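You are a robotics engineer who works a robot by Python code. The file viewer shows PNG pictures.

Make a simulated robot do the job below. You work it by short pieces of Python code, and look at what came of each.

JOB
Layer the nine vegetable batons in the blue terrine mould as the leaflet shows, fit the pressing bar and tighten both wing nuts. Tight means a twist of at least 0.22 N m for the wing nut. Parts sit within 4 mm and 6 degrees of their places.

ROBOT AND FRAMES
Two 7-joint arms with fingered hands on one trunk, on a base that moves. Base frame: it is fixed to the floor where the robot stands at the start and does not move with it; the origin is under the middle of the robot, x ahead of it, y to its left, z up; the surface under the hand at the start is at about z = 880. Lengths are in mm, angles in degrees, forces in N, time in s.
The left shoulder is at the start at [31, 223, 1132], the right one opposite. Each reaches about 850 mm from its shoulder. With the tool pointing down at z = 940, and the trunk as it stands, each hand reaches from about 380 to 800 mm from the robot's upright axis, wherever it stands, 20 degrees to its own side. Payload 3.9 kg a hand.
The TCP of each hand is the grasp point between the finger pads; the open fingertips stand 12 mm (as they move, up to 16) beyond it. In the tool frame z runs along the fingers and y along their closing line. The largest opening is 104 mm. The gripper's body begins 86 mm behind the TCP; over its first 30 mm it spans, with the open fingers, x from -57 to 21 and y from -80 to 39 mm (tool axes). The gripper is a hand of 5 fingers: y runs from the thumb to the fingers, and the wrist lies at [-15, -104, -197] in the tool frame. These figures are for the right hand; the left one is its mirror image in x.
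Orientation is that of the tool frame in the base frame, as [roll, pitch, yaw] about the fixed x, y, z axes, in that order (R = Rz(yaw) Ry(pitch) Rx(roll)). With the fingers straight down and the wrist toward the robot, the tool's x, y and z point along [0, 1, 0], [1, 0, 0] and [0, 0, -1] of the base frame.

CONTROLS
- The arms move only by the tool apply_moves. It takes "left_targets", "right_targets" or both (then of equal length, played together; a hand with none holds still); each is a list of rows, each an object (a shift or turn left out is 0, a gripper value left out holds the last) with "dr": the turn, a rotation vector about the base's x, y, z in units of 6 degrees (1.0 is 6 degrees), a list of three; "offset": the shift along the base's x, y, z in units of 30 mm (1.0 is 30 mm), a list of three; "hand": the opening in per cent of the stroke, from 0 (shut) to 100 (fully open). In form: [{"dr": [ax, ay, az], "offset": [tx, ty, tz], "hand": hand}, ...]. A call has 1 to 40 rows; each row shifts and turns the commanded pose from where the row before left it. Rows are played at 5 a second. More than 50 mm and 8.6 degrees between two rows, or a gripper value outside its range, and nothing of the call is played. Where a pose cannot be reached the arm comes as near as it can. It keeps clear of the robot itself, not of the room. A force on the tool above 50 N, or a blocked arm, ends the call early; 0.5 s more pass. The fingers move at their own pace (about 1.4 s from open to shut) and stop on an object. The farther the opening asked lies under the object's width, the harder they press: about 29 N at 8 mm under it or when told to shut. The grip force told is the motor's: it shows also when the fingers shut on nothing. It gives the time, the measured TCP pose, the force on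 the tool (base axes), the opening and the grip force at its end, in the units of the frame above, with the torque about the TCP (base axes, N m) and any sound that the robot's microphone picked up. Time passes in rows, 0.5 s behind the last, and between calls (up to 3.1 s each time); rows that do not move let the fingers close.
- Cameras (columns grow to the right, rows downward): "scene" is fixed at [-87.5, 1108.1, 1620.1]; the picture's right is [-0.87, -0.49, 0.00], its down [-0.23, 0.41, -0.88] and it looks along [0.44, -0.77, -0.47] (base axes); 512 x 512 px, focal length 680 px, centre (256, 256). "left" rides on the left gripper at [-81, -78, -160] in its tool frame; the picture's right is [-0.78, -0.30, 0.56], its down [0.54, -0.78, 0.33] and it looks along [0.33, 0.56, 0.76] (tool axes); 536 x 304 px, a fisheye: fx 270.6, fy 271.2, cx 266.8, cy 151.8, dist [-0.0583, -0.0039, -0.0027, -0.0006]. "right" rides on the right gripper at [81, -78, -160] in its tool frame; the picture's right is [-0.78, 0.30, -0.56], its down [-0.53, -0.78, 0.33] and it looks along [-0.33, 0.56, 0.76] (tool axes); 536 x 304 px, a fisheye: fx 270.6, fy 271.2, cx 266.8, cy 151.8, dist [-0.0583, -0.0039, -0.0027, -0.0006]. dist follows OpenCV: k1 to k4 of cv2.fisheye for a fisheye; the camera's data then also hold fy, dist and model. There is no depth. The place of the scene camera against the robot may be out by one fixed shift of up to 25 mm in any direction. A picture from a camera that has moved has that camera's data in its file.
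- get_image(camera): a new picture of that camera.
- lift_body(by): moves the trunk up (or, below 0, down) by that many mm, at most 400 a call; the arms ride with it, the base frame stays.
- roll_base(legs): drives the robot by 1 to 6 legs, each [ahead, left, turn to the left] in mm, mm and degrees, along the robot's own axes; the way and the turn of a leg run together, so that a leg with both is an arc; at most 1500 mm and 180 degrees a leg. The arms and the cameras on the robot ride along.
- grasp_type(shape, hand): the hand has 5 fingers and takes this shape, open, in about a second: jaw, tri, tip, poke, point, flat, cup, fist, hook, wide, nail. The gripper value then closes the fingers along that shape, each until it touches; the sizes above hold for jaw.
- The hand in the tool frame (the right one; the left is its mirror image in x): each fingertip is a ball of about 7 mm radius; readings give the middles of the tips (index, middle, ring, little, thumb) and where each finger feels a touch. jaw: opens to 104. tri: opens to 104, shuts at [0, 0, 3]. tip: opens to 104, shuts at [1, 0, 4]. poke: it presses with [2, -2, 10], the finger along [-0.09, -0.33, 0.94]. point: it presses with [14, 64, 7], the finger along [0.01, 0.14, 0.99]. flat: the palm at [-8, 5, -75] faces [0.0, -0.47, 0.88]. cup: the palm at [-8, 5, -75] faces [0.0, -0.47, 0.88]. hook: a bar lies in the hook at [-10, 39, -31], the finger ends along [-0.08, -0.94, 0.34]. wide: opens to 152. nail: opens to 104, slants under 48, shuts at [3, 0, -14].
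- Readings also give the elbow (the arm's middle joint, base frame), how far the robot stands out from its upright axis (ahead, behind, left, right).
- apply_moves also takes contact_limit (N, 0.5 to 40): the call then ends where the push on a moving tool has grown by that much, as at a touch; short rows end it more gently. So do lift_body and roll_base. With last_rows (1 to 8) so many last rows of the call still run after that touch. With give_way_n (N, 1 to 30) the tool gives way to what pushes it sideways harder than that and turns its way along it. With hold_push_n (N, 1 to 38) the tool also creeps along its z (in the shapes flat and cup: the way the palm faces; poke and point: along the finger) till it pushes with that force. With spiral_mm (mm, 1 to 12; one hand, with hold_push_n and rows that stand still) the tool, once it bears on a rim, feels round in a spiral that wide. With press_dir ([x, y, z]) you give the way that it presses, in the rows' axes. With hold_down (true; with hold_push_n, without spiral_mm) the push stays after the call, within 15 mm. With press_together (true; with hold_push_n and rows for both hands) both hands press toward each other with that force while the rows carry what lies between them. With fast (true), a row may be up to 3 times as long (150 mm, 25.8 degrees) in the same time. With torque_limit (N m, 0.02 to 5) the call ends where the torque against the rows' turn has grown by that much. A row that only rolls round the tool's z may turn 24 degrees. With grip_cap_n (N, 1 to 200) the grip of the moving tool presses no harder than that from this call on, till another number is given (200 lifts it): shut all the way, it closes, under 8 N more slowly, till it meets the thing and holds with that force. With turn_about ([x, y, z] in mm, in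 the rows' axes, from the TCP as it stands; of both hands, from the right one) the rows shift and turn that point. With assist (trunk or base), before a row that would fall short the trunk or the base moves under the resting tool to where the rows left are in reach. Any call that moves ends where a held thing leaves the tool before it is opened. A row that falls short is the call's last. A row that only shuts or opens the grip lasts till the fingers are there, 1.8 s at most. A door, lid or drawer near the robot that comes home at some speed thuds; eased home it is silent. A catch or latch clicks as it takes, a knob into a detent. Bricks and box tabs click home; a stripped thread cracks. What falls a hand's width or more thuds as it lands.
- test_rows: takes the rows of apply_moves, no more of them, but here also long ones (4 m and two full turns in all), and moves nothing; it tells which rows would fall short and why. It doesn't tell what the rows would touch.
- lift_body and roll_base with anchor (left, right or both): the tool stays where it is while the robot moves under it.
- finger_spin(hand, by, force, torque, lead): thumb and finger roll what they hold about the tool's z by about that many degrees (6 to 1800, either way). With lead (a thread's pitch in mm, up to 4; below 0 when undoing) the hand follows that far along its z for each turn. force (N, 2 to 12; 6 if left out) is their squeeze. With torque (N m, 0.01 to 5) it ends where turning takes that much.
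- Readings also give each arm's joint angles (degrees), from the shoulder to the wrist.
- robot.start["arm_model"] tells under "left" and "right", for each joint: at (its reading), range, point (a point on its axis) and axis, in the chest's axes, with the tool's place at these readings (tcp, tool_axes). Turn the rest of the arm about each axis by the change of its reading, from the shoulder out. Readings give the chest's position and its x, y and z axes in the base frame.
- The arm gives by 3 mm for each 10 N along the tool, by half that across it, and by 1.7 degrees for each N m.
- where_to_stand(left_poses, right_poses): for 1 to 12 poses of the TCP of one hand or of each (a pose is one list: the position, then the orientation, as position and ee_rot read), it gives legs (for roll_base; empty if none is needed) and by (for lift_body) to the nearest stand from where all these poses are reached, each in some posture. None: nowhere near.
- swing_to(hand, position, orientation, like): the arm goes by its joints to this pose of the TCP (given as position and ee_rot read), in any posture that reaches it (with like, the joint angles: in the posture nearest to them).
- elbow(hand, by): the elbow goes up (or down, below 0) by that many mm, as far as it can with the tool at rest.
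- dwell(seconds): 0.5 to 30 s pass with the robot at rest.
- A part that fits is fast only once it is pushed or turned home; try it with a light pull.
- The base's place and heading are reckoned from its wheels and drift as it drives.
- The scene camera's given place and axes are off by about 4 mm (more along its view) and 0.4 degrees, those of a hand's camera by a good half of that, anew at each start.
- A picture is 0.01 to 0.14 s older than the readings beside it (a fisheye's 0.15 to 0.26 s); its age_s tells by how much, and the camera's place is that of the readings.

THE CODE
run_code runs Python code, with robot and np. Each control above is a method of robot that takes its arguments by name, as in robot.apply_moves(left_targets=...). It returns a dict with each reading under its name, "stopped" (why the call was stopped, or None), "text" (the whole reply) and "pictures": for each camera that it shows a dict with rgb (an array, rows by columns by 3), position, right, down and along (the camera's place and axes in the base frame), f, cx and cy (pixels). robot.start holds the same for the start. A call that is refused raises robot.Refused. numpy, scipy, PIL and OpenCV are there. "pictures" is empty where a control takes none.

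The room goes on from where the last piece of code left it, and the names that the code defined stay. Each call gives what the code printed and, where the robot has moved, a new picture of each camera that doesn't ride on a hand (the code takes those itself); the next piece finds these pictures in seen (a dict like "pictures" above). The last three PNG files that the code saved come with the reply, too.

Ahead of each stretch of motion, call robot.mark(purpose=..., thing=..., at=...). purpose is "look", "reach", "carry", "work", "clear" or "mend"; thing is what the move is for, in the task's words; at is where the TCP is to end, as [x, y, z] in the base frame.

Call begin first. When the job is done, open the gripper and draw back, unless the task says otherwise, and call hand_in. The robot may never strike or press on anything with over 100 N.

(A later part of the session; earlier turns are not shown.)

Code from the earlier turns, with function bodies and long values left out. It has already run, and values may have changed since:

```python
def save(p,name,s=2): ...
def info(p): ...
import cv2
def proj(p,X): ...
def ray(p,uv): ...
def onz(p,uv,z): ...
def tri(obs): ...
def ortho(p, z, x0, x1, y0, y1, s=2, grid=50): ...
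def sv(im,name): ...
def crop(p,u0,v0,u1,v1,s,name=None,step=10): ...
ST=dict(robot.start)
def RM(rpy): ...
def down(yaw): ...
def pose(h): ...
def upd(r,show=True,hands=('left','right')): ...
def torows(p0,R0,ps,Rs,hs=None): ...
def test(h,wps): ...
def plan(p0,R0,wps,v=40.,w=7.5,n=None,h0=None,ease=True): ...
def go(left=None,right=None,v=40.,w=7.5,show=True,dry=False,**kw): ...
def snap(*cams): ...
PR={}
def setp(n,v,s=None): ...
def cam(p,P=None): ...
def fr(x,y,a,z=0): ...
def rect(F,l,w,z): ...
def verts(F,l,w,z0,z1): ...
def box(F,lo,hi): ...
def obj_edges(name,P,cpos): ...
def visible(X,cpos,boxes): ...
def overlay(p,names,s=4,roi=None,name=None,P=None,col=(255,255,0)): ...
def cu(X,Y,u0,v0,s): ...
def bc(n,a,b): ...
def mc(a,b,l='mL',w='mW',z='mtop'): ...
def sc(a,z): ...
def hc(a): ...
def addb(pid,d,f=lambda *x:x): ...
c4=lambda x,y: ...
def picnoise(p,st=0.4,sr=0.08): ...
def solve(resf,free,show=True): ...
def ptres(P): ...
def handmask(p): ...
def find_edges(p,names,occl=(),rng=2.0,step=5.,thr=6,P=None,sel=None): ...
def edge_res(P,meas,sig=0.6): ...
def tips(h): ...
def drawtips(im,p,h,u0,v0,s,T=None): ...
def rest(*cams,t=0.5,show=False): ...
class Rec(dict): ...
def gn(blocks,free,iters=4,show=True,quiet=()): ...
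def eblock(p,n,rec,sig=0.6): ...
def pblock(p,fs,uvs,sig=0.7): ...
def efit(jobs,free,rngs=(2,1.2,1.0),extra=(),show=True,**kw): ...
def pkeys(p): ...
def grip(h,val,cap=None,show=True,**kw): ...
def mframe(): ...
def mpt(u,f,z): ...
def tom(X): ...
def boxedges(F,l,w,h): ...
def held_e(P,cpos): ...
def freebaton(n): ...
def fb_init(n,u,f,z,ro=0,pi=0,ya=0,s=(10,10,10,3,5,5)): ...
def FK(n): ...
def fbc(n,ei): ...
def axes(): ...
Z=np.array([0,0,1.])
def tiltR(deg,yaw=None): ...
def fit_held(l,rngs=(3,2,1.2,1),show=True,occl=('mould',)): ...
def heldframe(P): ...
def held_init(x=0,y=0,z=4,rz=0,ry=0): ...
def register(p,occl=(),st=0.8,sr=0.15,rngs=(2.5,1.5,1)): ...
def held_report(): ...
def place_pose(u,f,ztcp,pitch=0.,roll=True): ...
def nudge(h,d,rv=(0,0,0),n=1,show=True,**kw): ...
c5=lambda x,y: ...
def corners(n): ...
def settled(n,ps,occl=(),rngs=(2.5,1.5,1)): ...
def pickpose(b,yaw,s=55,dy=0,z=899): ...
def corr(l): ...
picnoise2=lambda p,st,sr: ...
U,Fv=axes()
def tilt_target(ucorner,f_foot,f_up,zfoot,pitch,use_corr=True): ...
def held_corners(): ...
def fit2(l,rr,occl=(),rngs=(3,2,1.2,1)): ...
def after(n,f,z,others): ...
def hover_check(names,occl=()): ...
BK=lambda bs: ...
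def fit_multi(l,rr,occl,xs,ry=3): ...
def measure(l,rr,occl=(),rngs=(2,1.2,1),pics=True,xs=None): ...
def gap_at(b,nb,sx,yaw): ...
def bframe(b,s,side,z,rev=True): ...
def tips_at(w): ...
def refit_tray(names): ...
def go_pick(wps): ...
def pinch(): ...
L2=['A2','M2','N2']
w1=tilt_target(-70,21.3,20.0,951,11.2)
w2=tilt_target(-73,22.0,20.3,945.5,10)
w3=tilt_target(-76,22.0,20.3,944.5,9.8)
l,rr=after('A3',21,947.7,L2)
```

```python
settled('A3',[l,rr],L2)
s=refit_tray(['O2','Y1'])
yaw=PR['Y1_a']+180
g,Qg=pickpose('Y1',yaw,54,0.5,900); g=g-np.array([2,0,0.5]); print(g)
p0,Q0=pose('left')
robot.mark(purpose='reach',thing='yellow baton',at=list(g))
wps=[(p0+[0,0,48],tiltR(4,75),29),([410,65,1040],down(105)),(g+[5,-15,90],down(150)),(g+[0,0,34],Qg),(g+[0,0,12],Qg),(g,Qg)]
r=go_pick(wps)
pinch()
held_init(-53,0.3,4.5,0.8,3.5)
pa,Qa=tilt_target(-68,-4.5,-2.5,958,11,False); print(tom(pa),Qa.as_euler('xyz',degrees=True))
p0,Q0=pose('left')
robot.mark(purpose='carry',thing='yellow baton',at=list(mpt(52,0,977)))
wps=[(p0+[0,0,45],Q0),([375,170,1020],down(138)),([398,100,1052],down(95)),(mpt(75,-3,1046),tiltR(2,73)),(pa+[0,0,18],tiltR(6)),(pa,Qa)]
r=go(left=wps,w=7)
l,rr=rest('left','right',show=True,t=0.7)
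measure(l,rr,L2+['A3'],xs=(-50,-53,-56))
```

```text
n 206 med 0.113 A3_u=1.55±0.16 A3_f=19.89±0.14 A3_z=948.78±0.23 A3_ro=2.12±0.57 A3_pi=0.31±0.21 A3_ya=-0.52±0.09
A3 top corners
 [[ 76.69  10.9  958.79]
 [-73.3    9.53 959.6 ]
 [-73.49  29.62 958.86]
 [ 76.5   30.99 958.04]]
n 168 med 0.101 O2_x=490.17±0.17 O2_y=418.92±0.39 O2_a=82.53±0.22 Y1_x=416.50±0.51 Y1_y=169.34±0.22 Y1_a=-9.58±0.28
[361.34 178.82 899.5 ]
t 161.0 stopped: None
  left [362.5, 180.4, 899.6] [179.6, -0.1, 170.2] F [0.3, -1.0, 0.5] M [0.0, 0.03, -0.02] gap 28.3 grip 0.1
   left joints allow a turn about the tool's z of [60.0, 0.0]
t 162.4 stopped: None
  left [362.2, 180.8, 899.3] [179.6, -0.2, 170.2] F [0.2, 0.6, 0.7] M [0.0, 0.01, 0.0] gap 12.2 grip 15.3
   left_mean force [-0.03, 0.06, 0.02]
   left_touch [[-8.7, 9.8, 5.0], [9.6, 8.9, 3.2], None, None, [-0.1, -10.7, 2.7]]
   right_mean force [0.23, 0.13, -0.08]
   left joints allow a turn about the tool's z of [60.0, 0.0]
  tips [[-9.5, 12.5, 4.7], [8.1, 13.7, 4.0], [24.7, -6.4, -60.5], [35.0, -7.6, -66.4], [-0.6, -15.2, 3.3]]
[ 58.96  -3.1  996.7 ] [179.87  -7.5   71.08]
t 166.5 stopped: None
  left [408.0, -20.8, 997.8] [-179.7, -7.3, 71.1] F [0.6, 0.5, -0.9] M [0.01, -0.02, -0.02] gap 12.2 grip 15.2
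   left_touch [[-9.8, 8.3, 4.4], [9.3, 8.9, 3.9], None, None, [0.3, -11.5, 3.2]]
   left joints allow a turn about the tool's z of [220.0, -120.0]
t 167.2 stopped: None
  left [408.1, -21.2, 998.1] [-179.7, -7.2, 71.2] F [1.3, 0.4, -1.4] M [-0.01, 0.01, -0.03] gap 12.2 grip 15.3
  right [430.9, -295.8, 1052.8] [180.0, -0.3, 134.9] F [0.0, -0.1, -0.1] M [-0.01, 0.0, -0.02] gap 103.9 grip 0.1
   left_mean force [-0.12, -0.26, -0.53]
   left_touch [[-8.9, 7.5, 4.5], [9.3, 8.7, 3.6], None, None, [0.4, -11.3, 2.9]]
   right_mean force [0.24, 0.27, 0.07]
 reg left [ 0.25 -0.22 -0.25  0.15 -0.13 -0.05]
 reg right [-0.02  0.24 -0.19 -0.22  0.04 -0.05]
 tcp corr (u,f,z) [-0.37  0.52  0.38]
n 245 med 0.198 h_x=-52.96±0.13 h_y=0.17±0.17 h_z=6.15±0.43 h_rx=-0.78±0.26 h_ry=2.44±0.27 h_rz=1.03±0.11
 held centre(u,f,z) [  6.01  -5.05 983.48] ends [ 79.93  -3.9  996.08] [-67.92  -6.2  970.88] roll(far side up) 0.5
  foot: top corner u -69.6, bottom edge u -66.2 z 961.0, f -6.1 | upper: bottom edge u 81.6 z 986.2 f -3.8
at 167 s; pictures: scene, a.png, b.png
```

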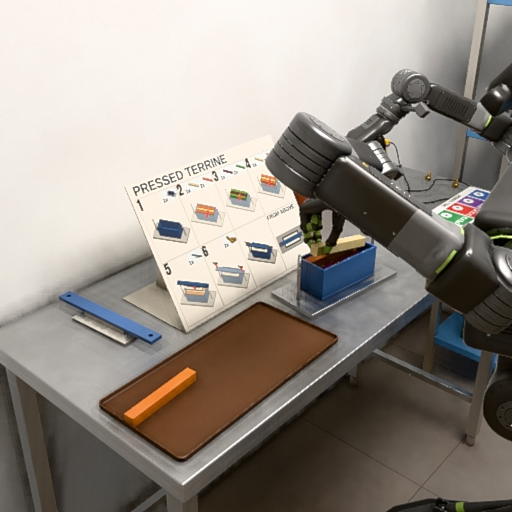

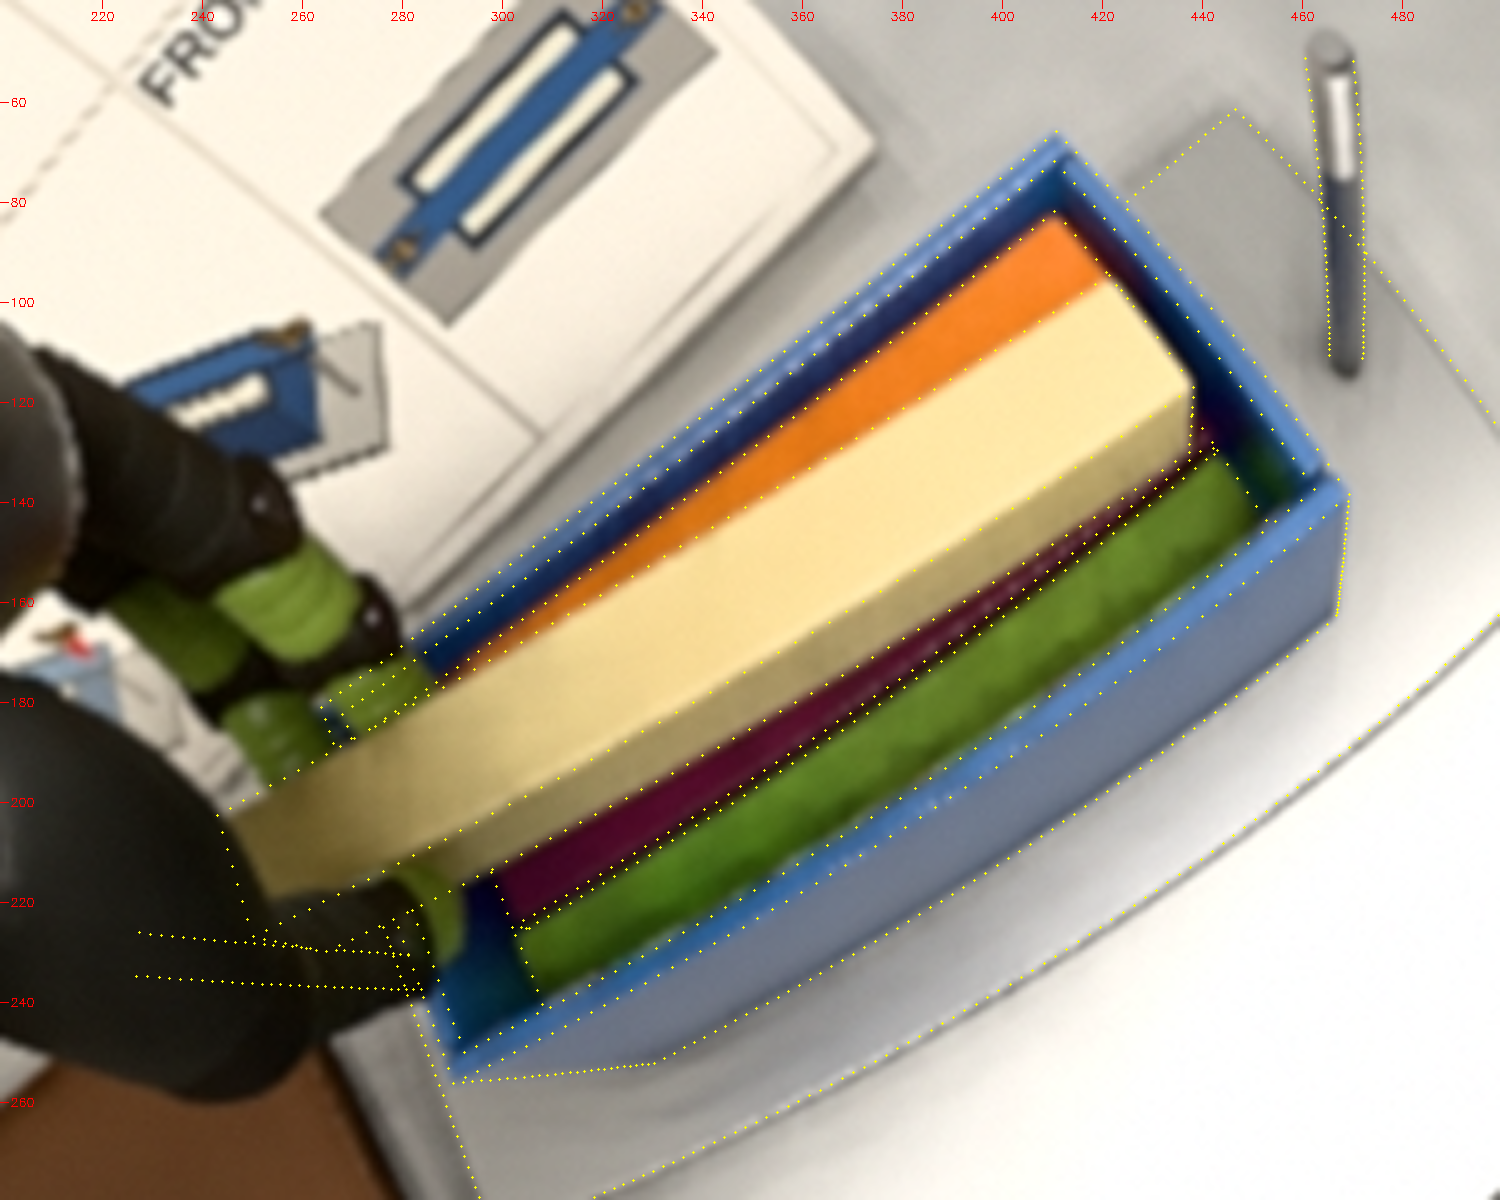

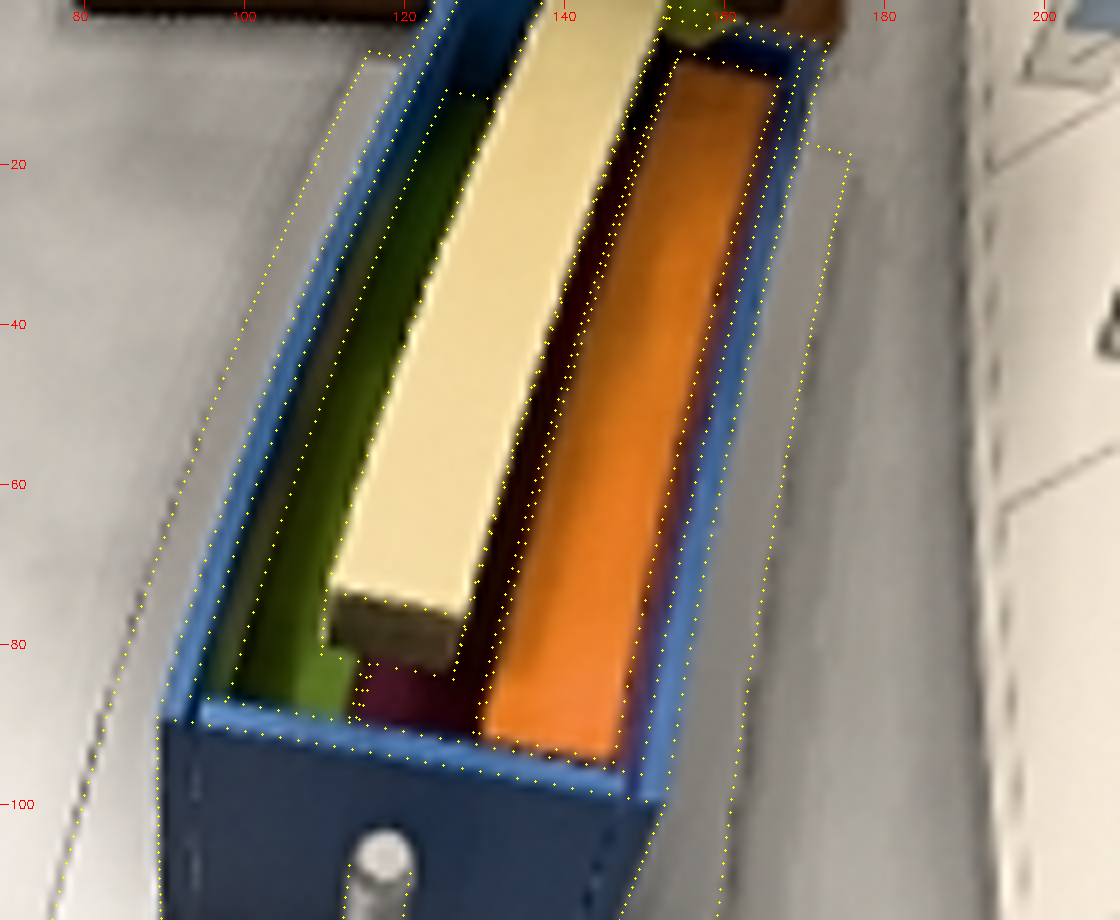

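```python
w1=tilt_target(-70,-3.5,-2,950,10.2); w2=tilt_target(-72,-2.5,-1.2,944,9.8); w3=tilt_target(-73,1.6,0.3,943,9.6); w4=tilt_target(-77.3,1.3,0.2,942.7,9.6)
print(tom(w4[0]),tips_at(w4))
robot.mark(purpose='carry',thing='yellow baton',at=list(w4[0]))
r=go(left=[w1,w2,w3,w4],v=8,contact_limit=2.5)
l,rr=rest('left','right',show=True,t=0.5)
measure(l,rr,L2+['A3'],rngs=(3,2,1.2,1)); print(tom(tips('left'))[[0,1,4]])
```

```text
[ 50.13  -0.24 979.63] [[ 42.29  13.5  974.27]
 [ 59.7   12.36 976.67]
 [ 49.53 -15.48 976.49]]
t 169.2 stopped: stopped in row 5 (left hand): the force on the tool changed by as much as was asked; the commanded pose now lies on the row's line, as far along as the tool got
  left [412.8, -30.3, 979.0] [-179.2, -7.1, 72.6] F [-1.0, 1.8, -0.1] M [0.02, 0.03, -0.04] gap 11.9 grip 15.2
   left_touch [[-9.2, 8.3, 4.1], [8.2, 9.3, 4.3], None, None, [-0.4, -12.4, 2.7]]
   left joints allow a turn about the tool's z of [220.0, -110.0]
   stopped in row 5 (left hand) the force on the tool changed by as much as was asked; the commanded pose now lies on the row's line, as far along as the tool got
t 169.7 stopped: None
  left [412.6, -30.3, 978.9] [-179.2, -7.0, 72.6] F [-0.7, 1.9, -0.4] M [0.06, 0.01, -0.05] gap 11.9 grip 15.1
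  right [431.0, -295.7, 1052.8] [180.0, -0.3, 134.9] F [-0.3, -0.4, 0.2] M [0.01, -0.01, -0.01] gap 103.9 grip 0.1
   left_mean force [-0.11, 1.51, -0.72]
   left_touch [[-9.2, 7.9, 4.0], [8.8, 8.3, 4.3], None, None, [0.2, -11.5, 2.3]]
   right_mean force [-0.28, 0.01, -0.31]
 reg left [-1.38  0.54 -0.03  0.14 -0.02  0.1 ]
 reg right [-0.06  0.33 -0.29 -0.22  0.02 -0.07]
 tcp corr (u,f,z) [1.15 0.39 0.91]
n 260 med 0.194 h_x=-53.87±0.13 h_y=-0.17±0.16 h_z=5.61±0.43 h_rx=-0.84±0.25 h_ry=2.60±0.26 h_rz=1.70±0.10
 held centre(u,f,z) [ -0.62   2.1  965.24] ends [ 73.32   2.54 977.77] [-74.56   1.67 952.71] roll(far side up) -0.1
  foot: top corner u -76.2, bottom edge u -72.9 z 942.8, f 1.7 | upper: bottom edge u 75.0 z 967.9 f 2.5
[[ 42.81  16.05 973.57]
 [ 60.23  14.88 975.92]
 [ 50.39 -13.34 976.82]]
at 170 s; pictures: scene, a.png, b.png
```

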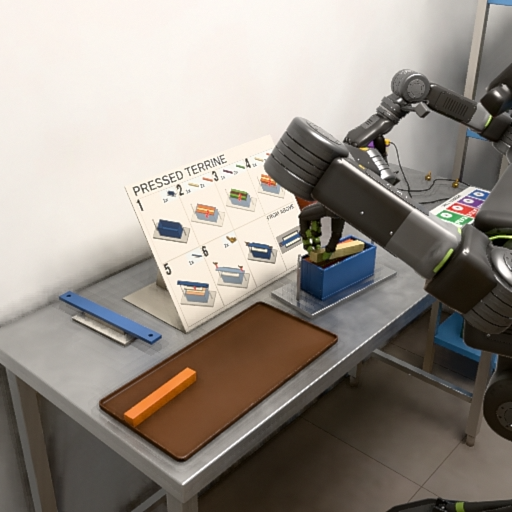

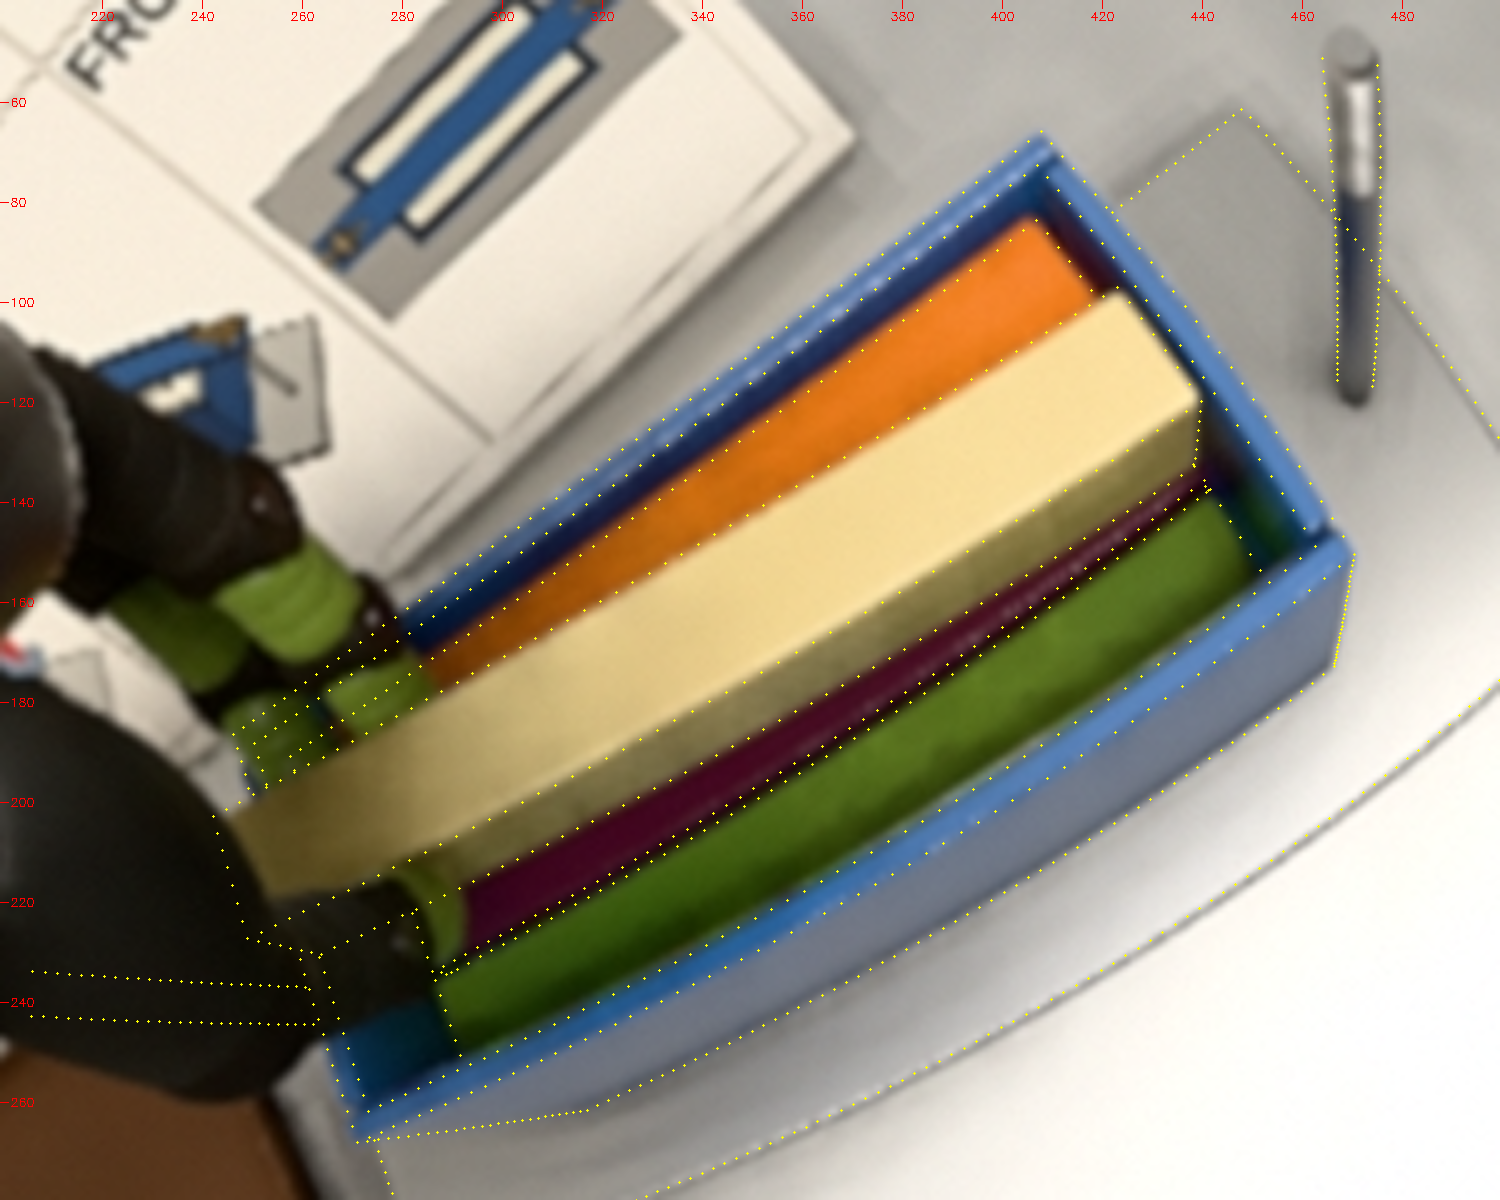

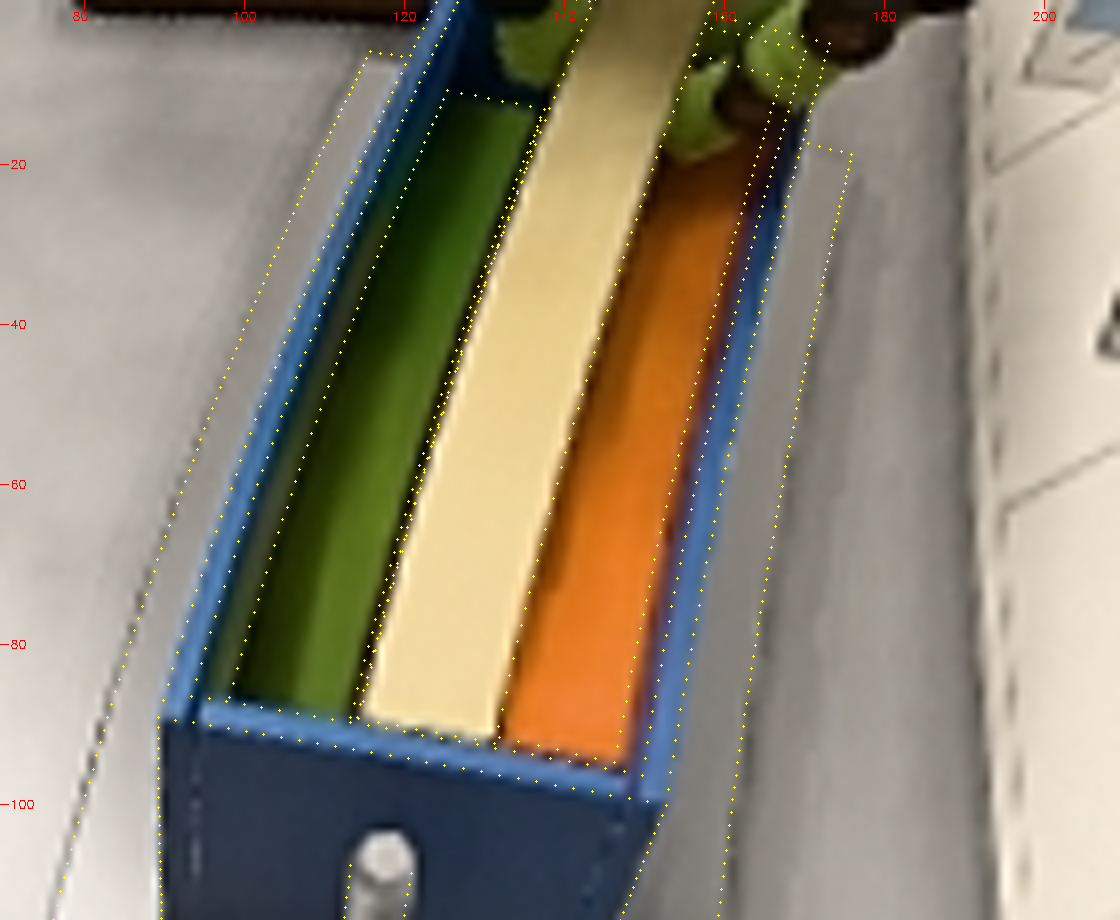

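```python
r=nudge('left',-1.8*Fv-0.8*U-0.8*Z,rv=(0,0,0.4),contact_limit=3)
print(tom(pose('left')[0]))
assert tom(pose('left')[0])[1]<0.8
robot.mark(purpose='clear',thing='yellow baton',at=list(pose('left')[0]))
r=grip('left',28)
fb_init('A3',1.5,21.3,947.7)
l,rr=after('M3',0.8,947.7,L2+['A3'])
```

```text
t 170.2 stopped: None
  left [411.8, -30.3, 976.8] [-179.2, -7.2, 73.1] F [0.8, 3.8, 0.1] M [0.04, -0.01, 0.02] gap 11.9 grip 14.7
   left_touch [[-9.0, 7.6, 3.9], [9.2, 9.7, 4.2], None, None, [0.4, -12.1, 3.4]]
   left joints allow a turn about the tool's z of [220.0, -110.0]
[ 50.4    1.54 976.8 ]
Traceback (most recent call last):
  File "code80", line 3, in <module>
    assert tom(pose('left')[0])[1]<0.8
           ^^^^^^^^^^^^^^^^^^^^^^^^^^^
AssertionError
at 170 s; pictures: scene
```

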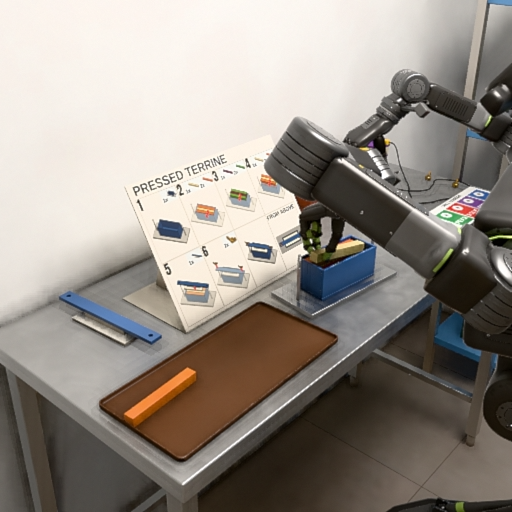

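```python
fb_init('A3',1.5,21.3,947.7)
l,rr=rest('left','right',show=True,t=0.5)
measure(l,rr,L2+['A3'],rngs=(3,2,1.2,1)); print(tom(tips('left'))[[0,1,4]])
```

```text
t 170.7 stopped: None
  left [411.3, -29.2, 977.4] [-179.2, -7.2, 73.1] F [0.7, 3.6, -0.3] M [-0.01, -0.02, -0.04] gap 11.9 grip 14.4
  right [431.1, -295.5, 1052.9] [180.0, -0.3, 134.9] F [0.9, -0.1, 0.4] M [-0.02, 0.02, 0.0] gap 103.9 grip 0.2
   left_mean force [1.15, 3.77, -0.35]
   left_touch [[-8.5, 7.8, 3.8], [9.1, 8.4, 3.7], None, None, [0.4, -11.9, 3.3]]
   right_mean force [0.39, 0.07, -0.43]
 reg left [-1.   -0.18 -0.56  0.2  -0.05 -0.1 ]
 reg right [-0.07  0.2  -0.14 -0.22  0.04 -0.05]
 tcp corr (u,f,z) [0.11 0.77 1.22]
n 257 med 0.193 h_x=-53.37±0.13 h_y=0.28±0.15 h_z=5.79±0.43 h_rx=-0.89±0.25 h_ry=1.91±0.26 h_rz=1.99±0.10
 held centre(u,f,z) [ -0.6    1.68 964.51] ends [ 73.47   1.67 976.27] [-74.68   1.68 952.75] roll(far side up) 0.0
  foot: top corner u -76.3, bottom edge u -73.1 z 942.8, f 1.7 | upper: bottom edge u 75.0 z 966.3 f 1.7
[[ 43.57  14.53 972.04]
 [ 60.97  13.21 974.46]
 [ 50.88 -14.92 975.32]]
at 171 s; pictures: scene, a.png, b.png
```

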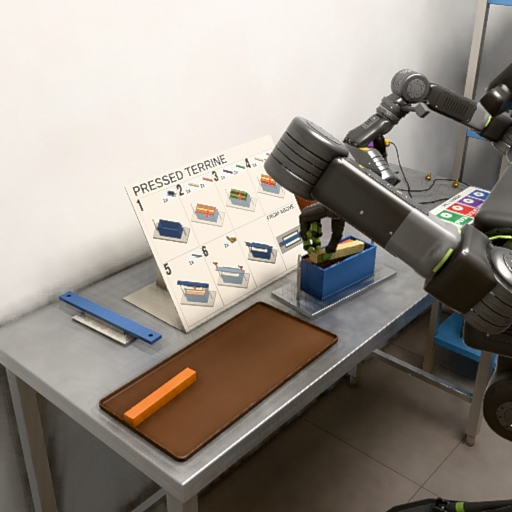

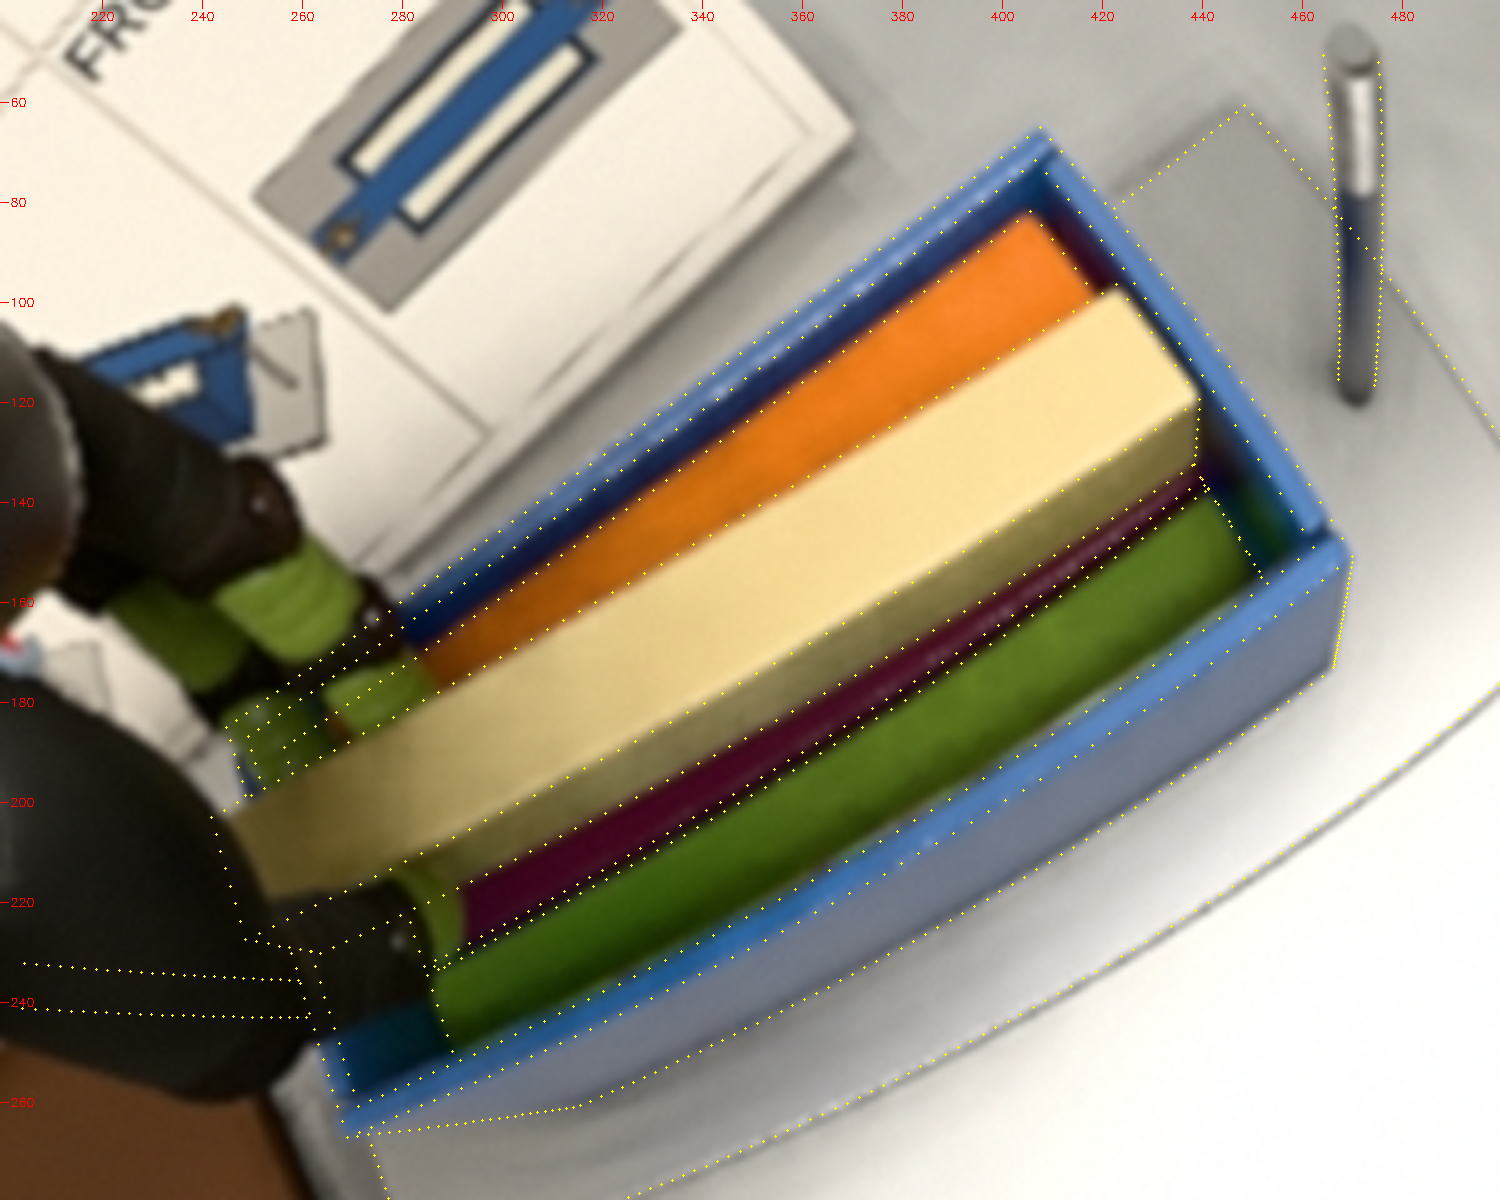

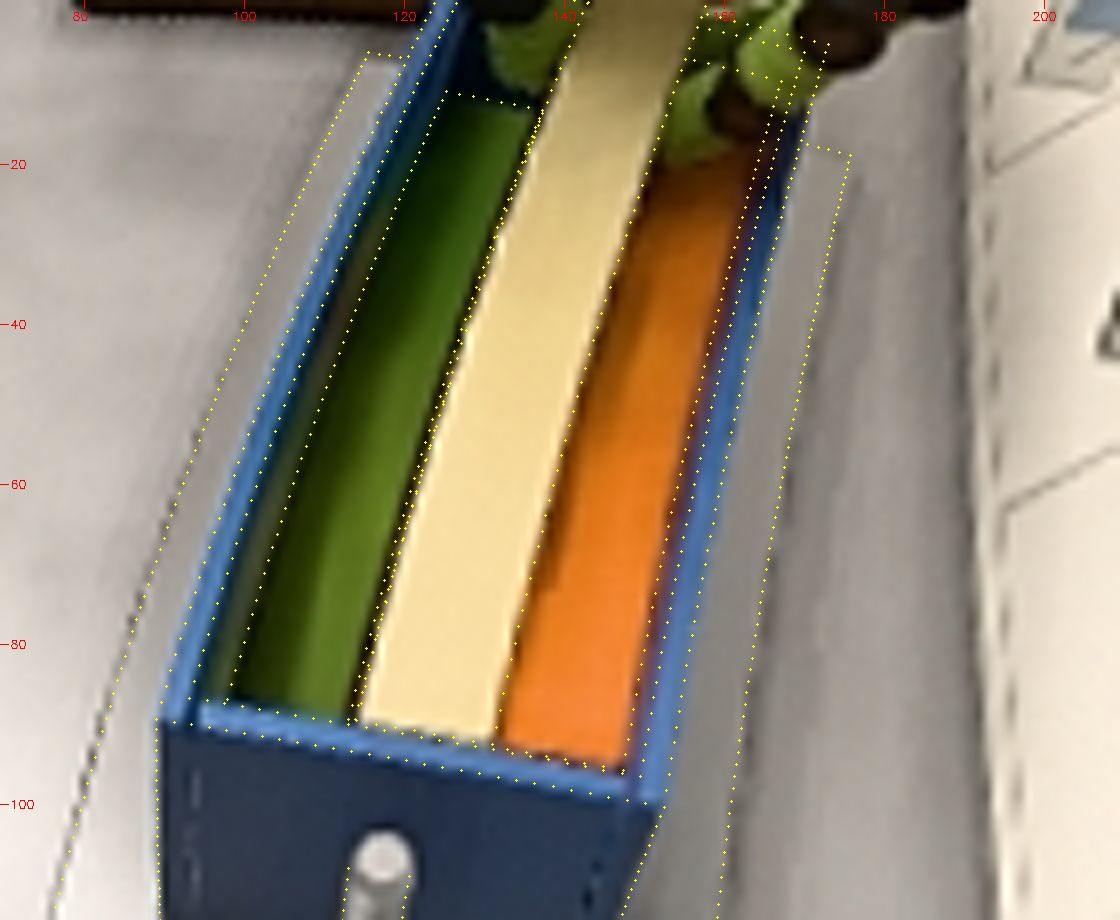

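```python
robot.mark(purpose='clear',thing='yellow baton',at=list(pose('left')[0]))
r=grip('left',28)
l,rr=after('M3',1.2,947.7,L2+['A3'])
```

```text
t 172.3 stopped: None
  left [411.3, -31.2, 977.2] [-179.1, -7.1, 73.1] F [-0.6, 0.1, -0.3] M [-0.01, 0.02, 0.04] gap 30.7 grip 0.1
   left_mean force [0.18, 0.9, -0.24]
   right_mean force [0.14, -0.16, 0.02]
   left joints allow a turn about the tool's z of [220.0, -110.0]
  tips [[-9.7, 21.9, 4.4], [9.4, 21.3, 4.5], [25.2, -7.5, -56.6], [37.3, -7.7, -63.8], [-0.2, -23.2, 2.3]]
t 172.8 stopped: None
  left [411.4, -31.1, 977.2] [-179.1, -7.1, 73.1] F [-0.3, 0.2, -0.3] M [0.01, 0.0, 0.01] gap 30.7 grip 0.0
  right [431.0, -295.8, 1052.8] [180.0, -0.3, 134.9] F [-0.7, 0.5, -0.1] M [0.0, 0.02, 0.03] gap 103.9 grip 0.1
   left_mean force [0.21, -0.57, -0.6]
   right_mean force [0.39, -0.32, 0.41]
 reg left [-0.4  -0.1   0.44  0.15 -0.04  0.06]
 reg right [-0.2   0.21 -0.17 -0.24  0.03 -0.04]
at 173 s; pictures: scene, a.png, b.png
```

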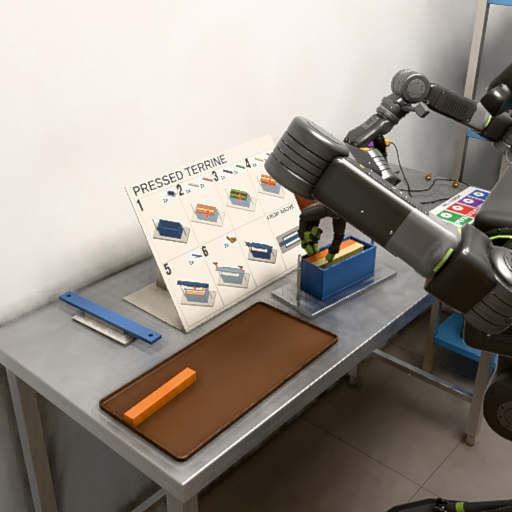

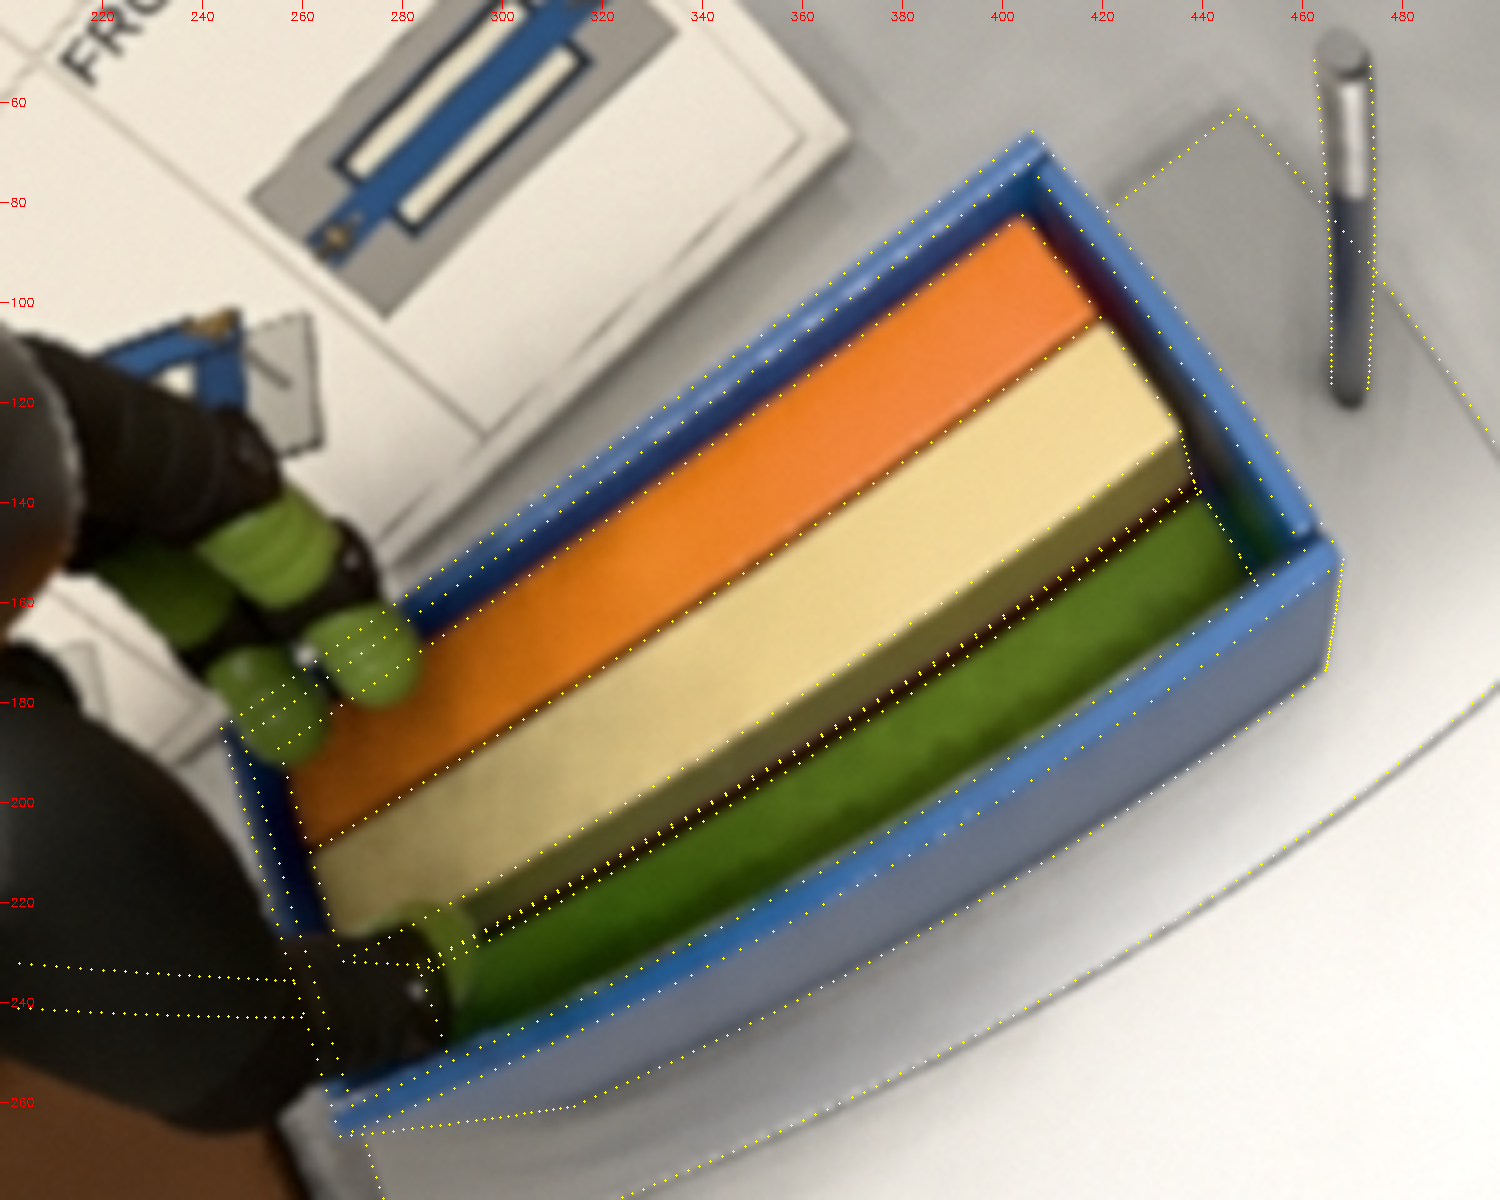

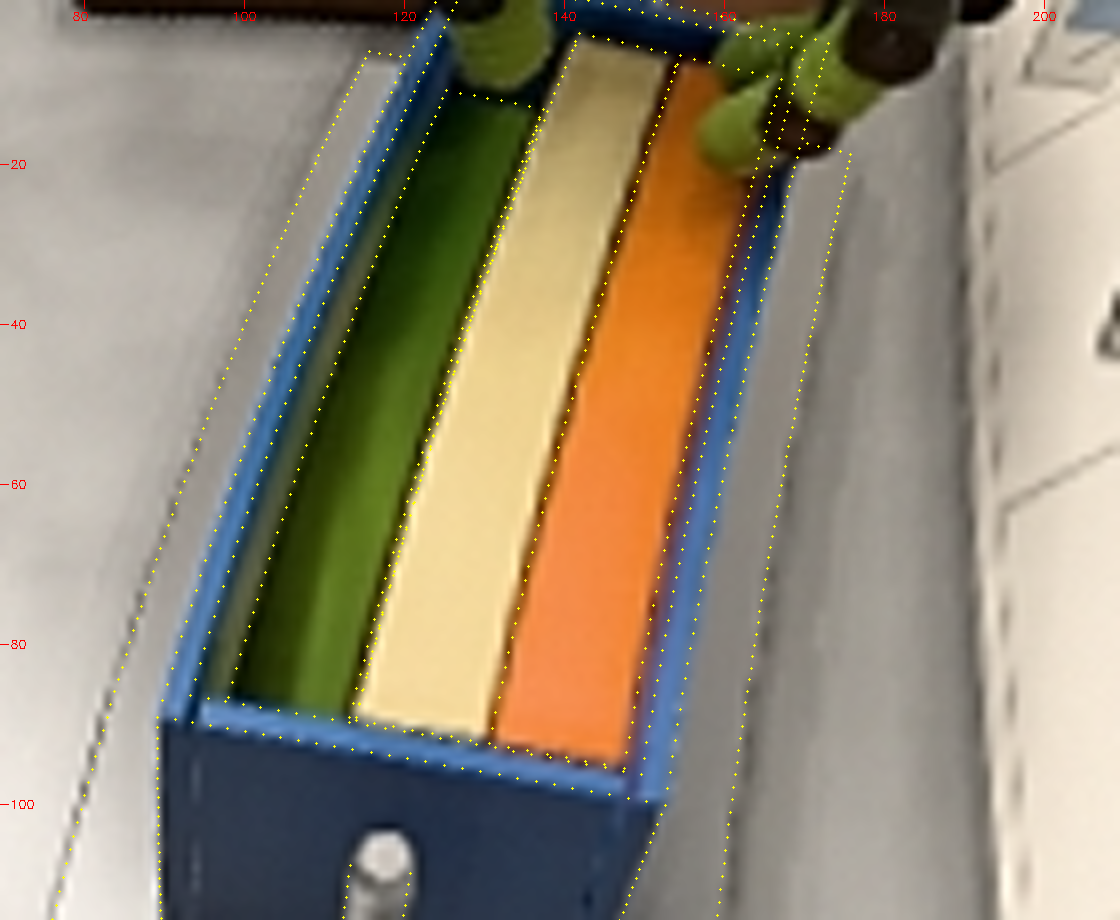

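```python
s=refit_tray(['O2'])
im=ortho(cam(s),891,320,600,300,560,s=4,grid=20)
def mark_pt(im,X,x1,y1,s,r=7,col=(255,0,255)): cv2.circle(im,(int((y1-X[1])*s),int((x1-X[0])*s)),int(r*s),col,1)
g,Qg=pickpose('O2',PR['O2_a'],54,0.3,900); print(g)
for t in ST['left_fingertips'][:2]+ST['left_fingertips'][4:]: mark_pt(im,g+Qg.apply(t),600,560,4)
sv(im,'a.png')
test('left',[(pose('left')[0]+[0,0,50],down(73)),(g+[0,0,80],Qg),(g,Qg)])
```

```text
n 84 med 0.101 O2_x=490.18±0.17 O2_y=418.92±0.39 O2_a=82.52±0.22
[497.5  472.42 900.  ]
left every row is in reach
left fingertips at the last pose, as now bent (base frame): [[518.0, 462.0, 897.0], [520.0, 480.0, 897.0], [493.0, 499.0, 956.0], [494.0, 511.0, 963.0], [474.0, 477.0, 897.0]]
at 173 s; pictures: scene, a.png
```

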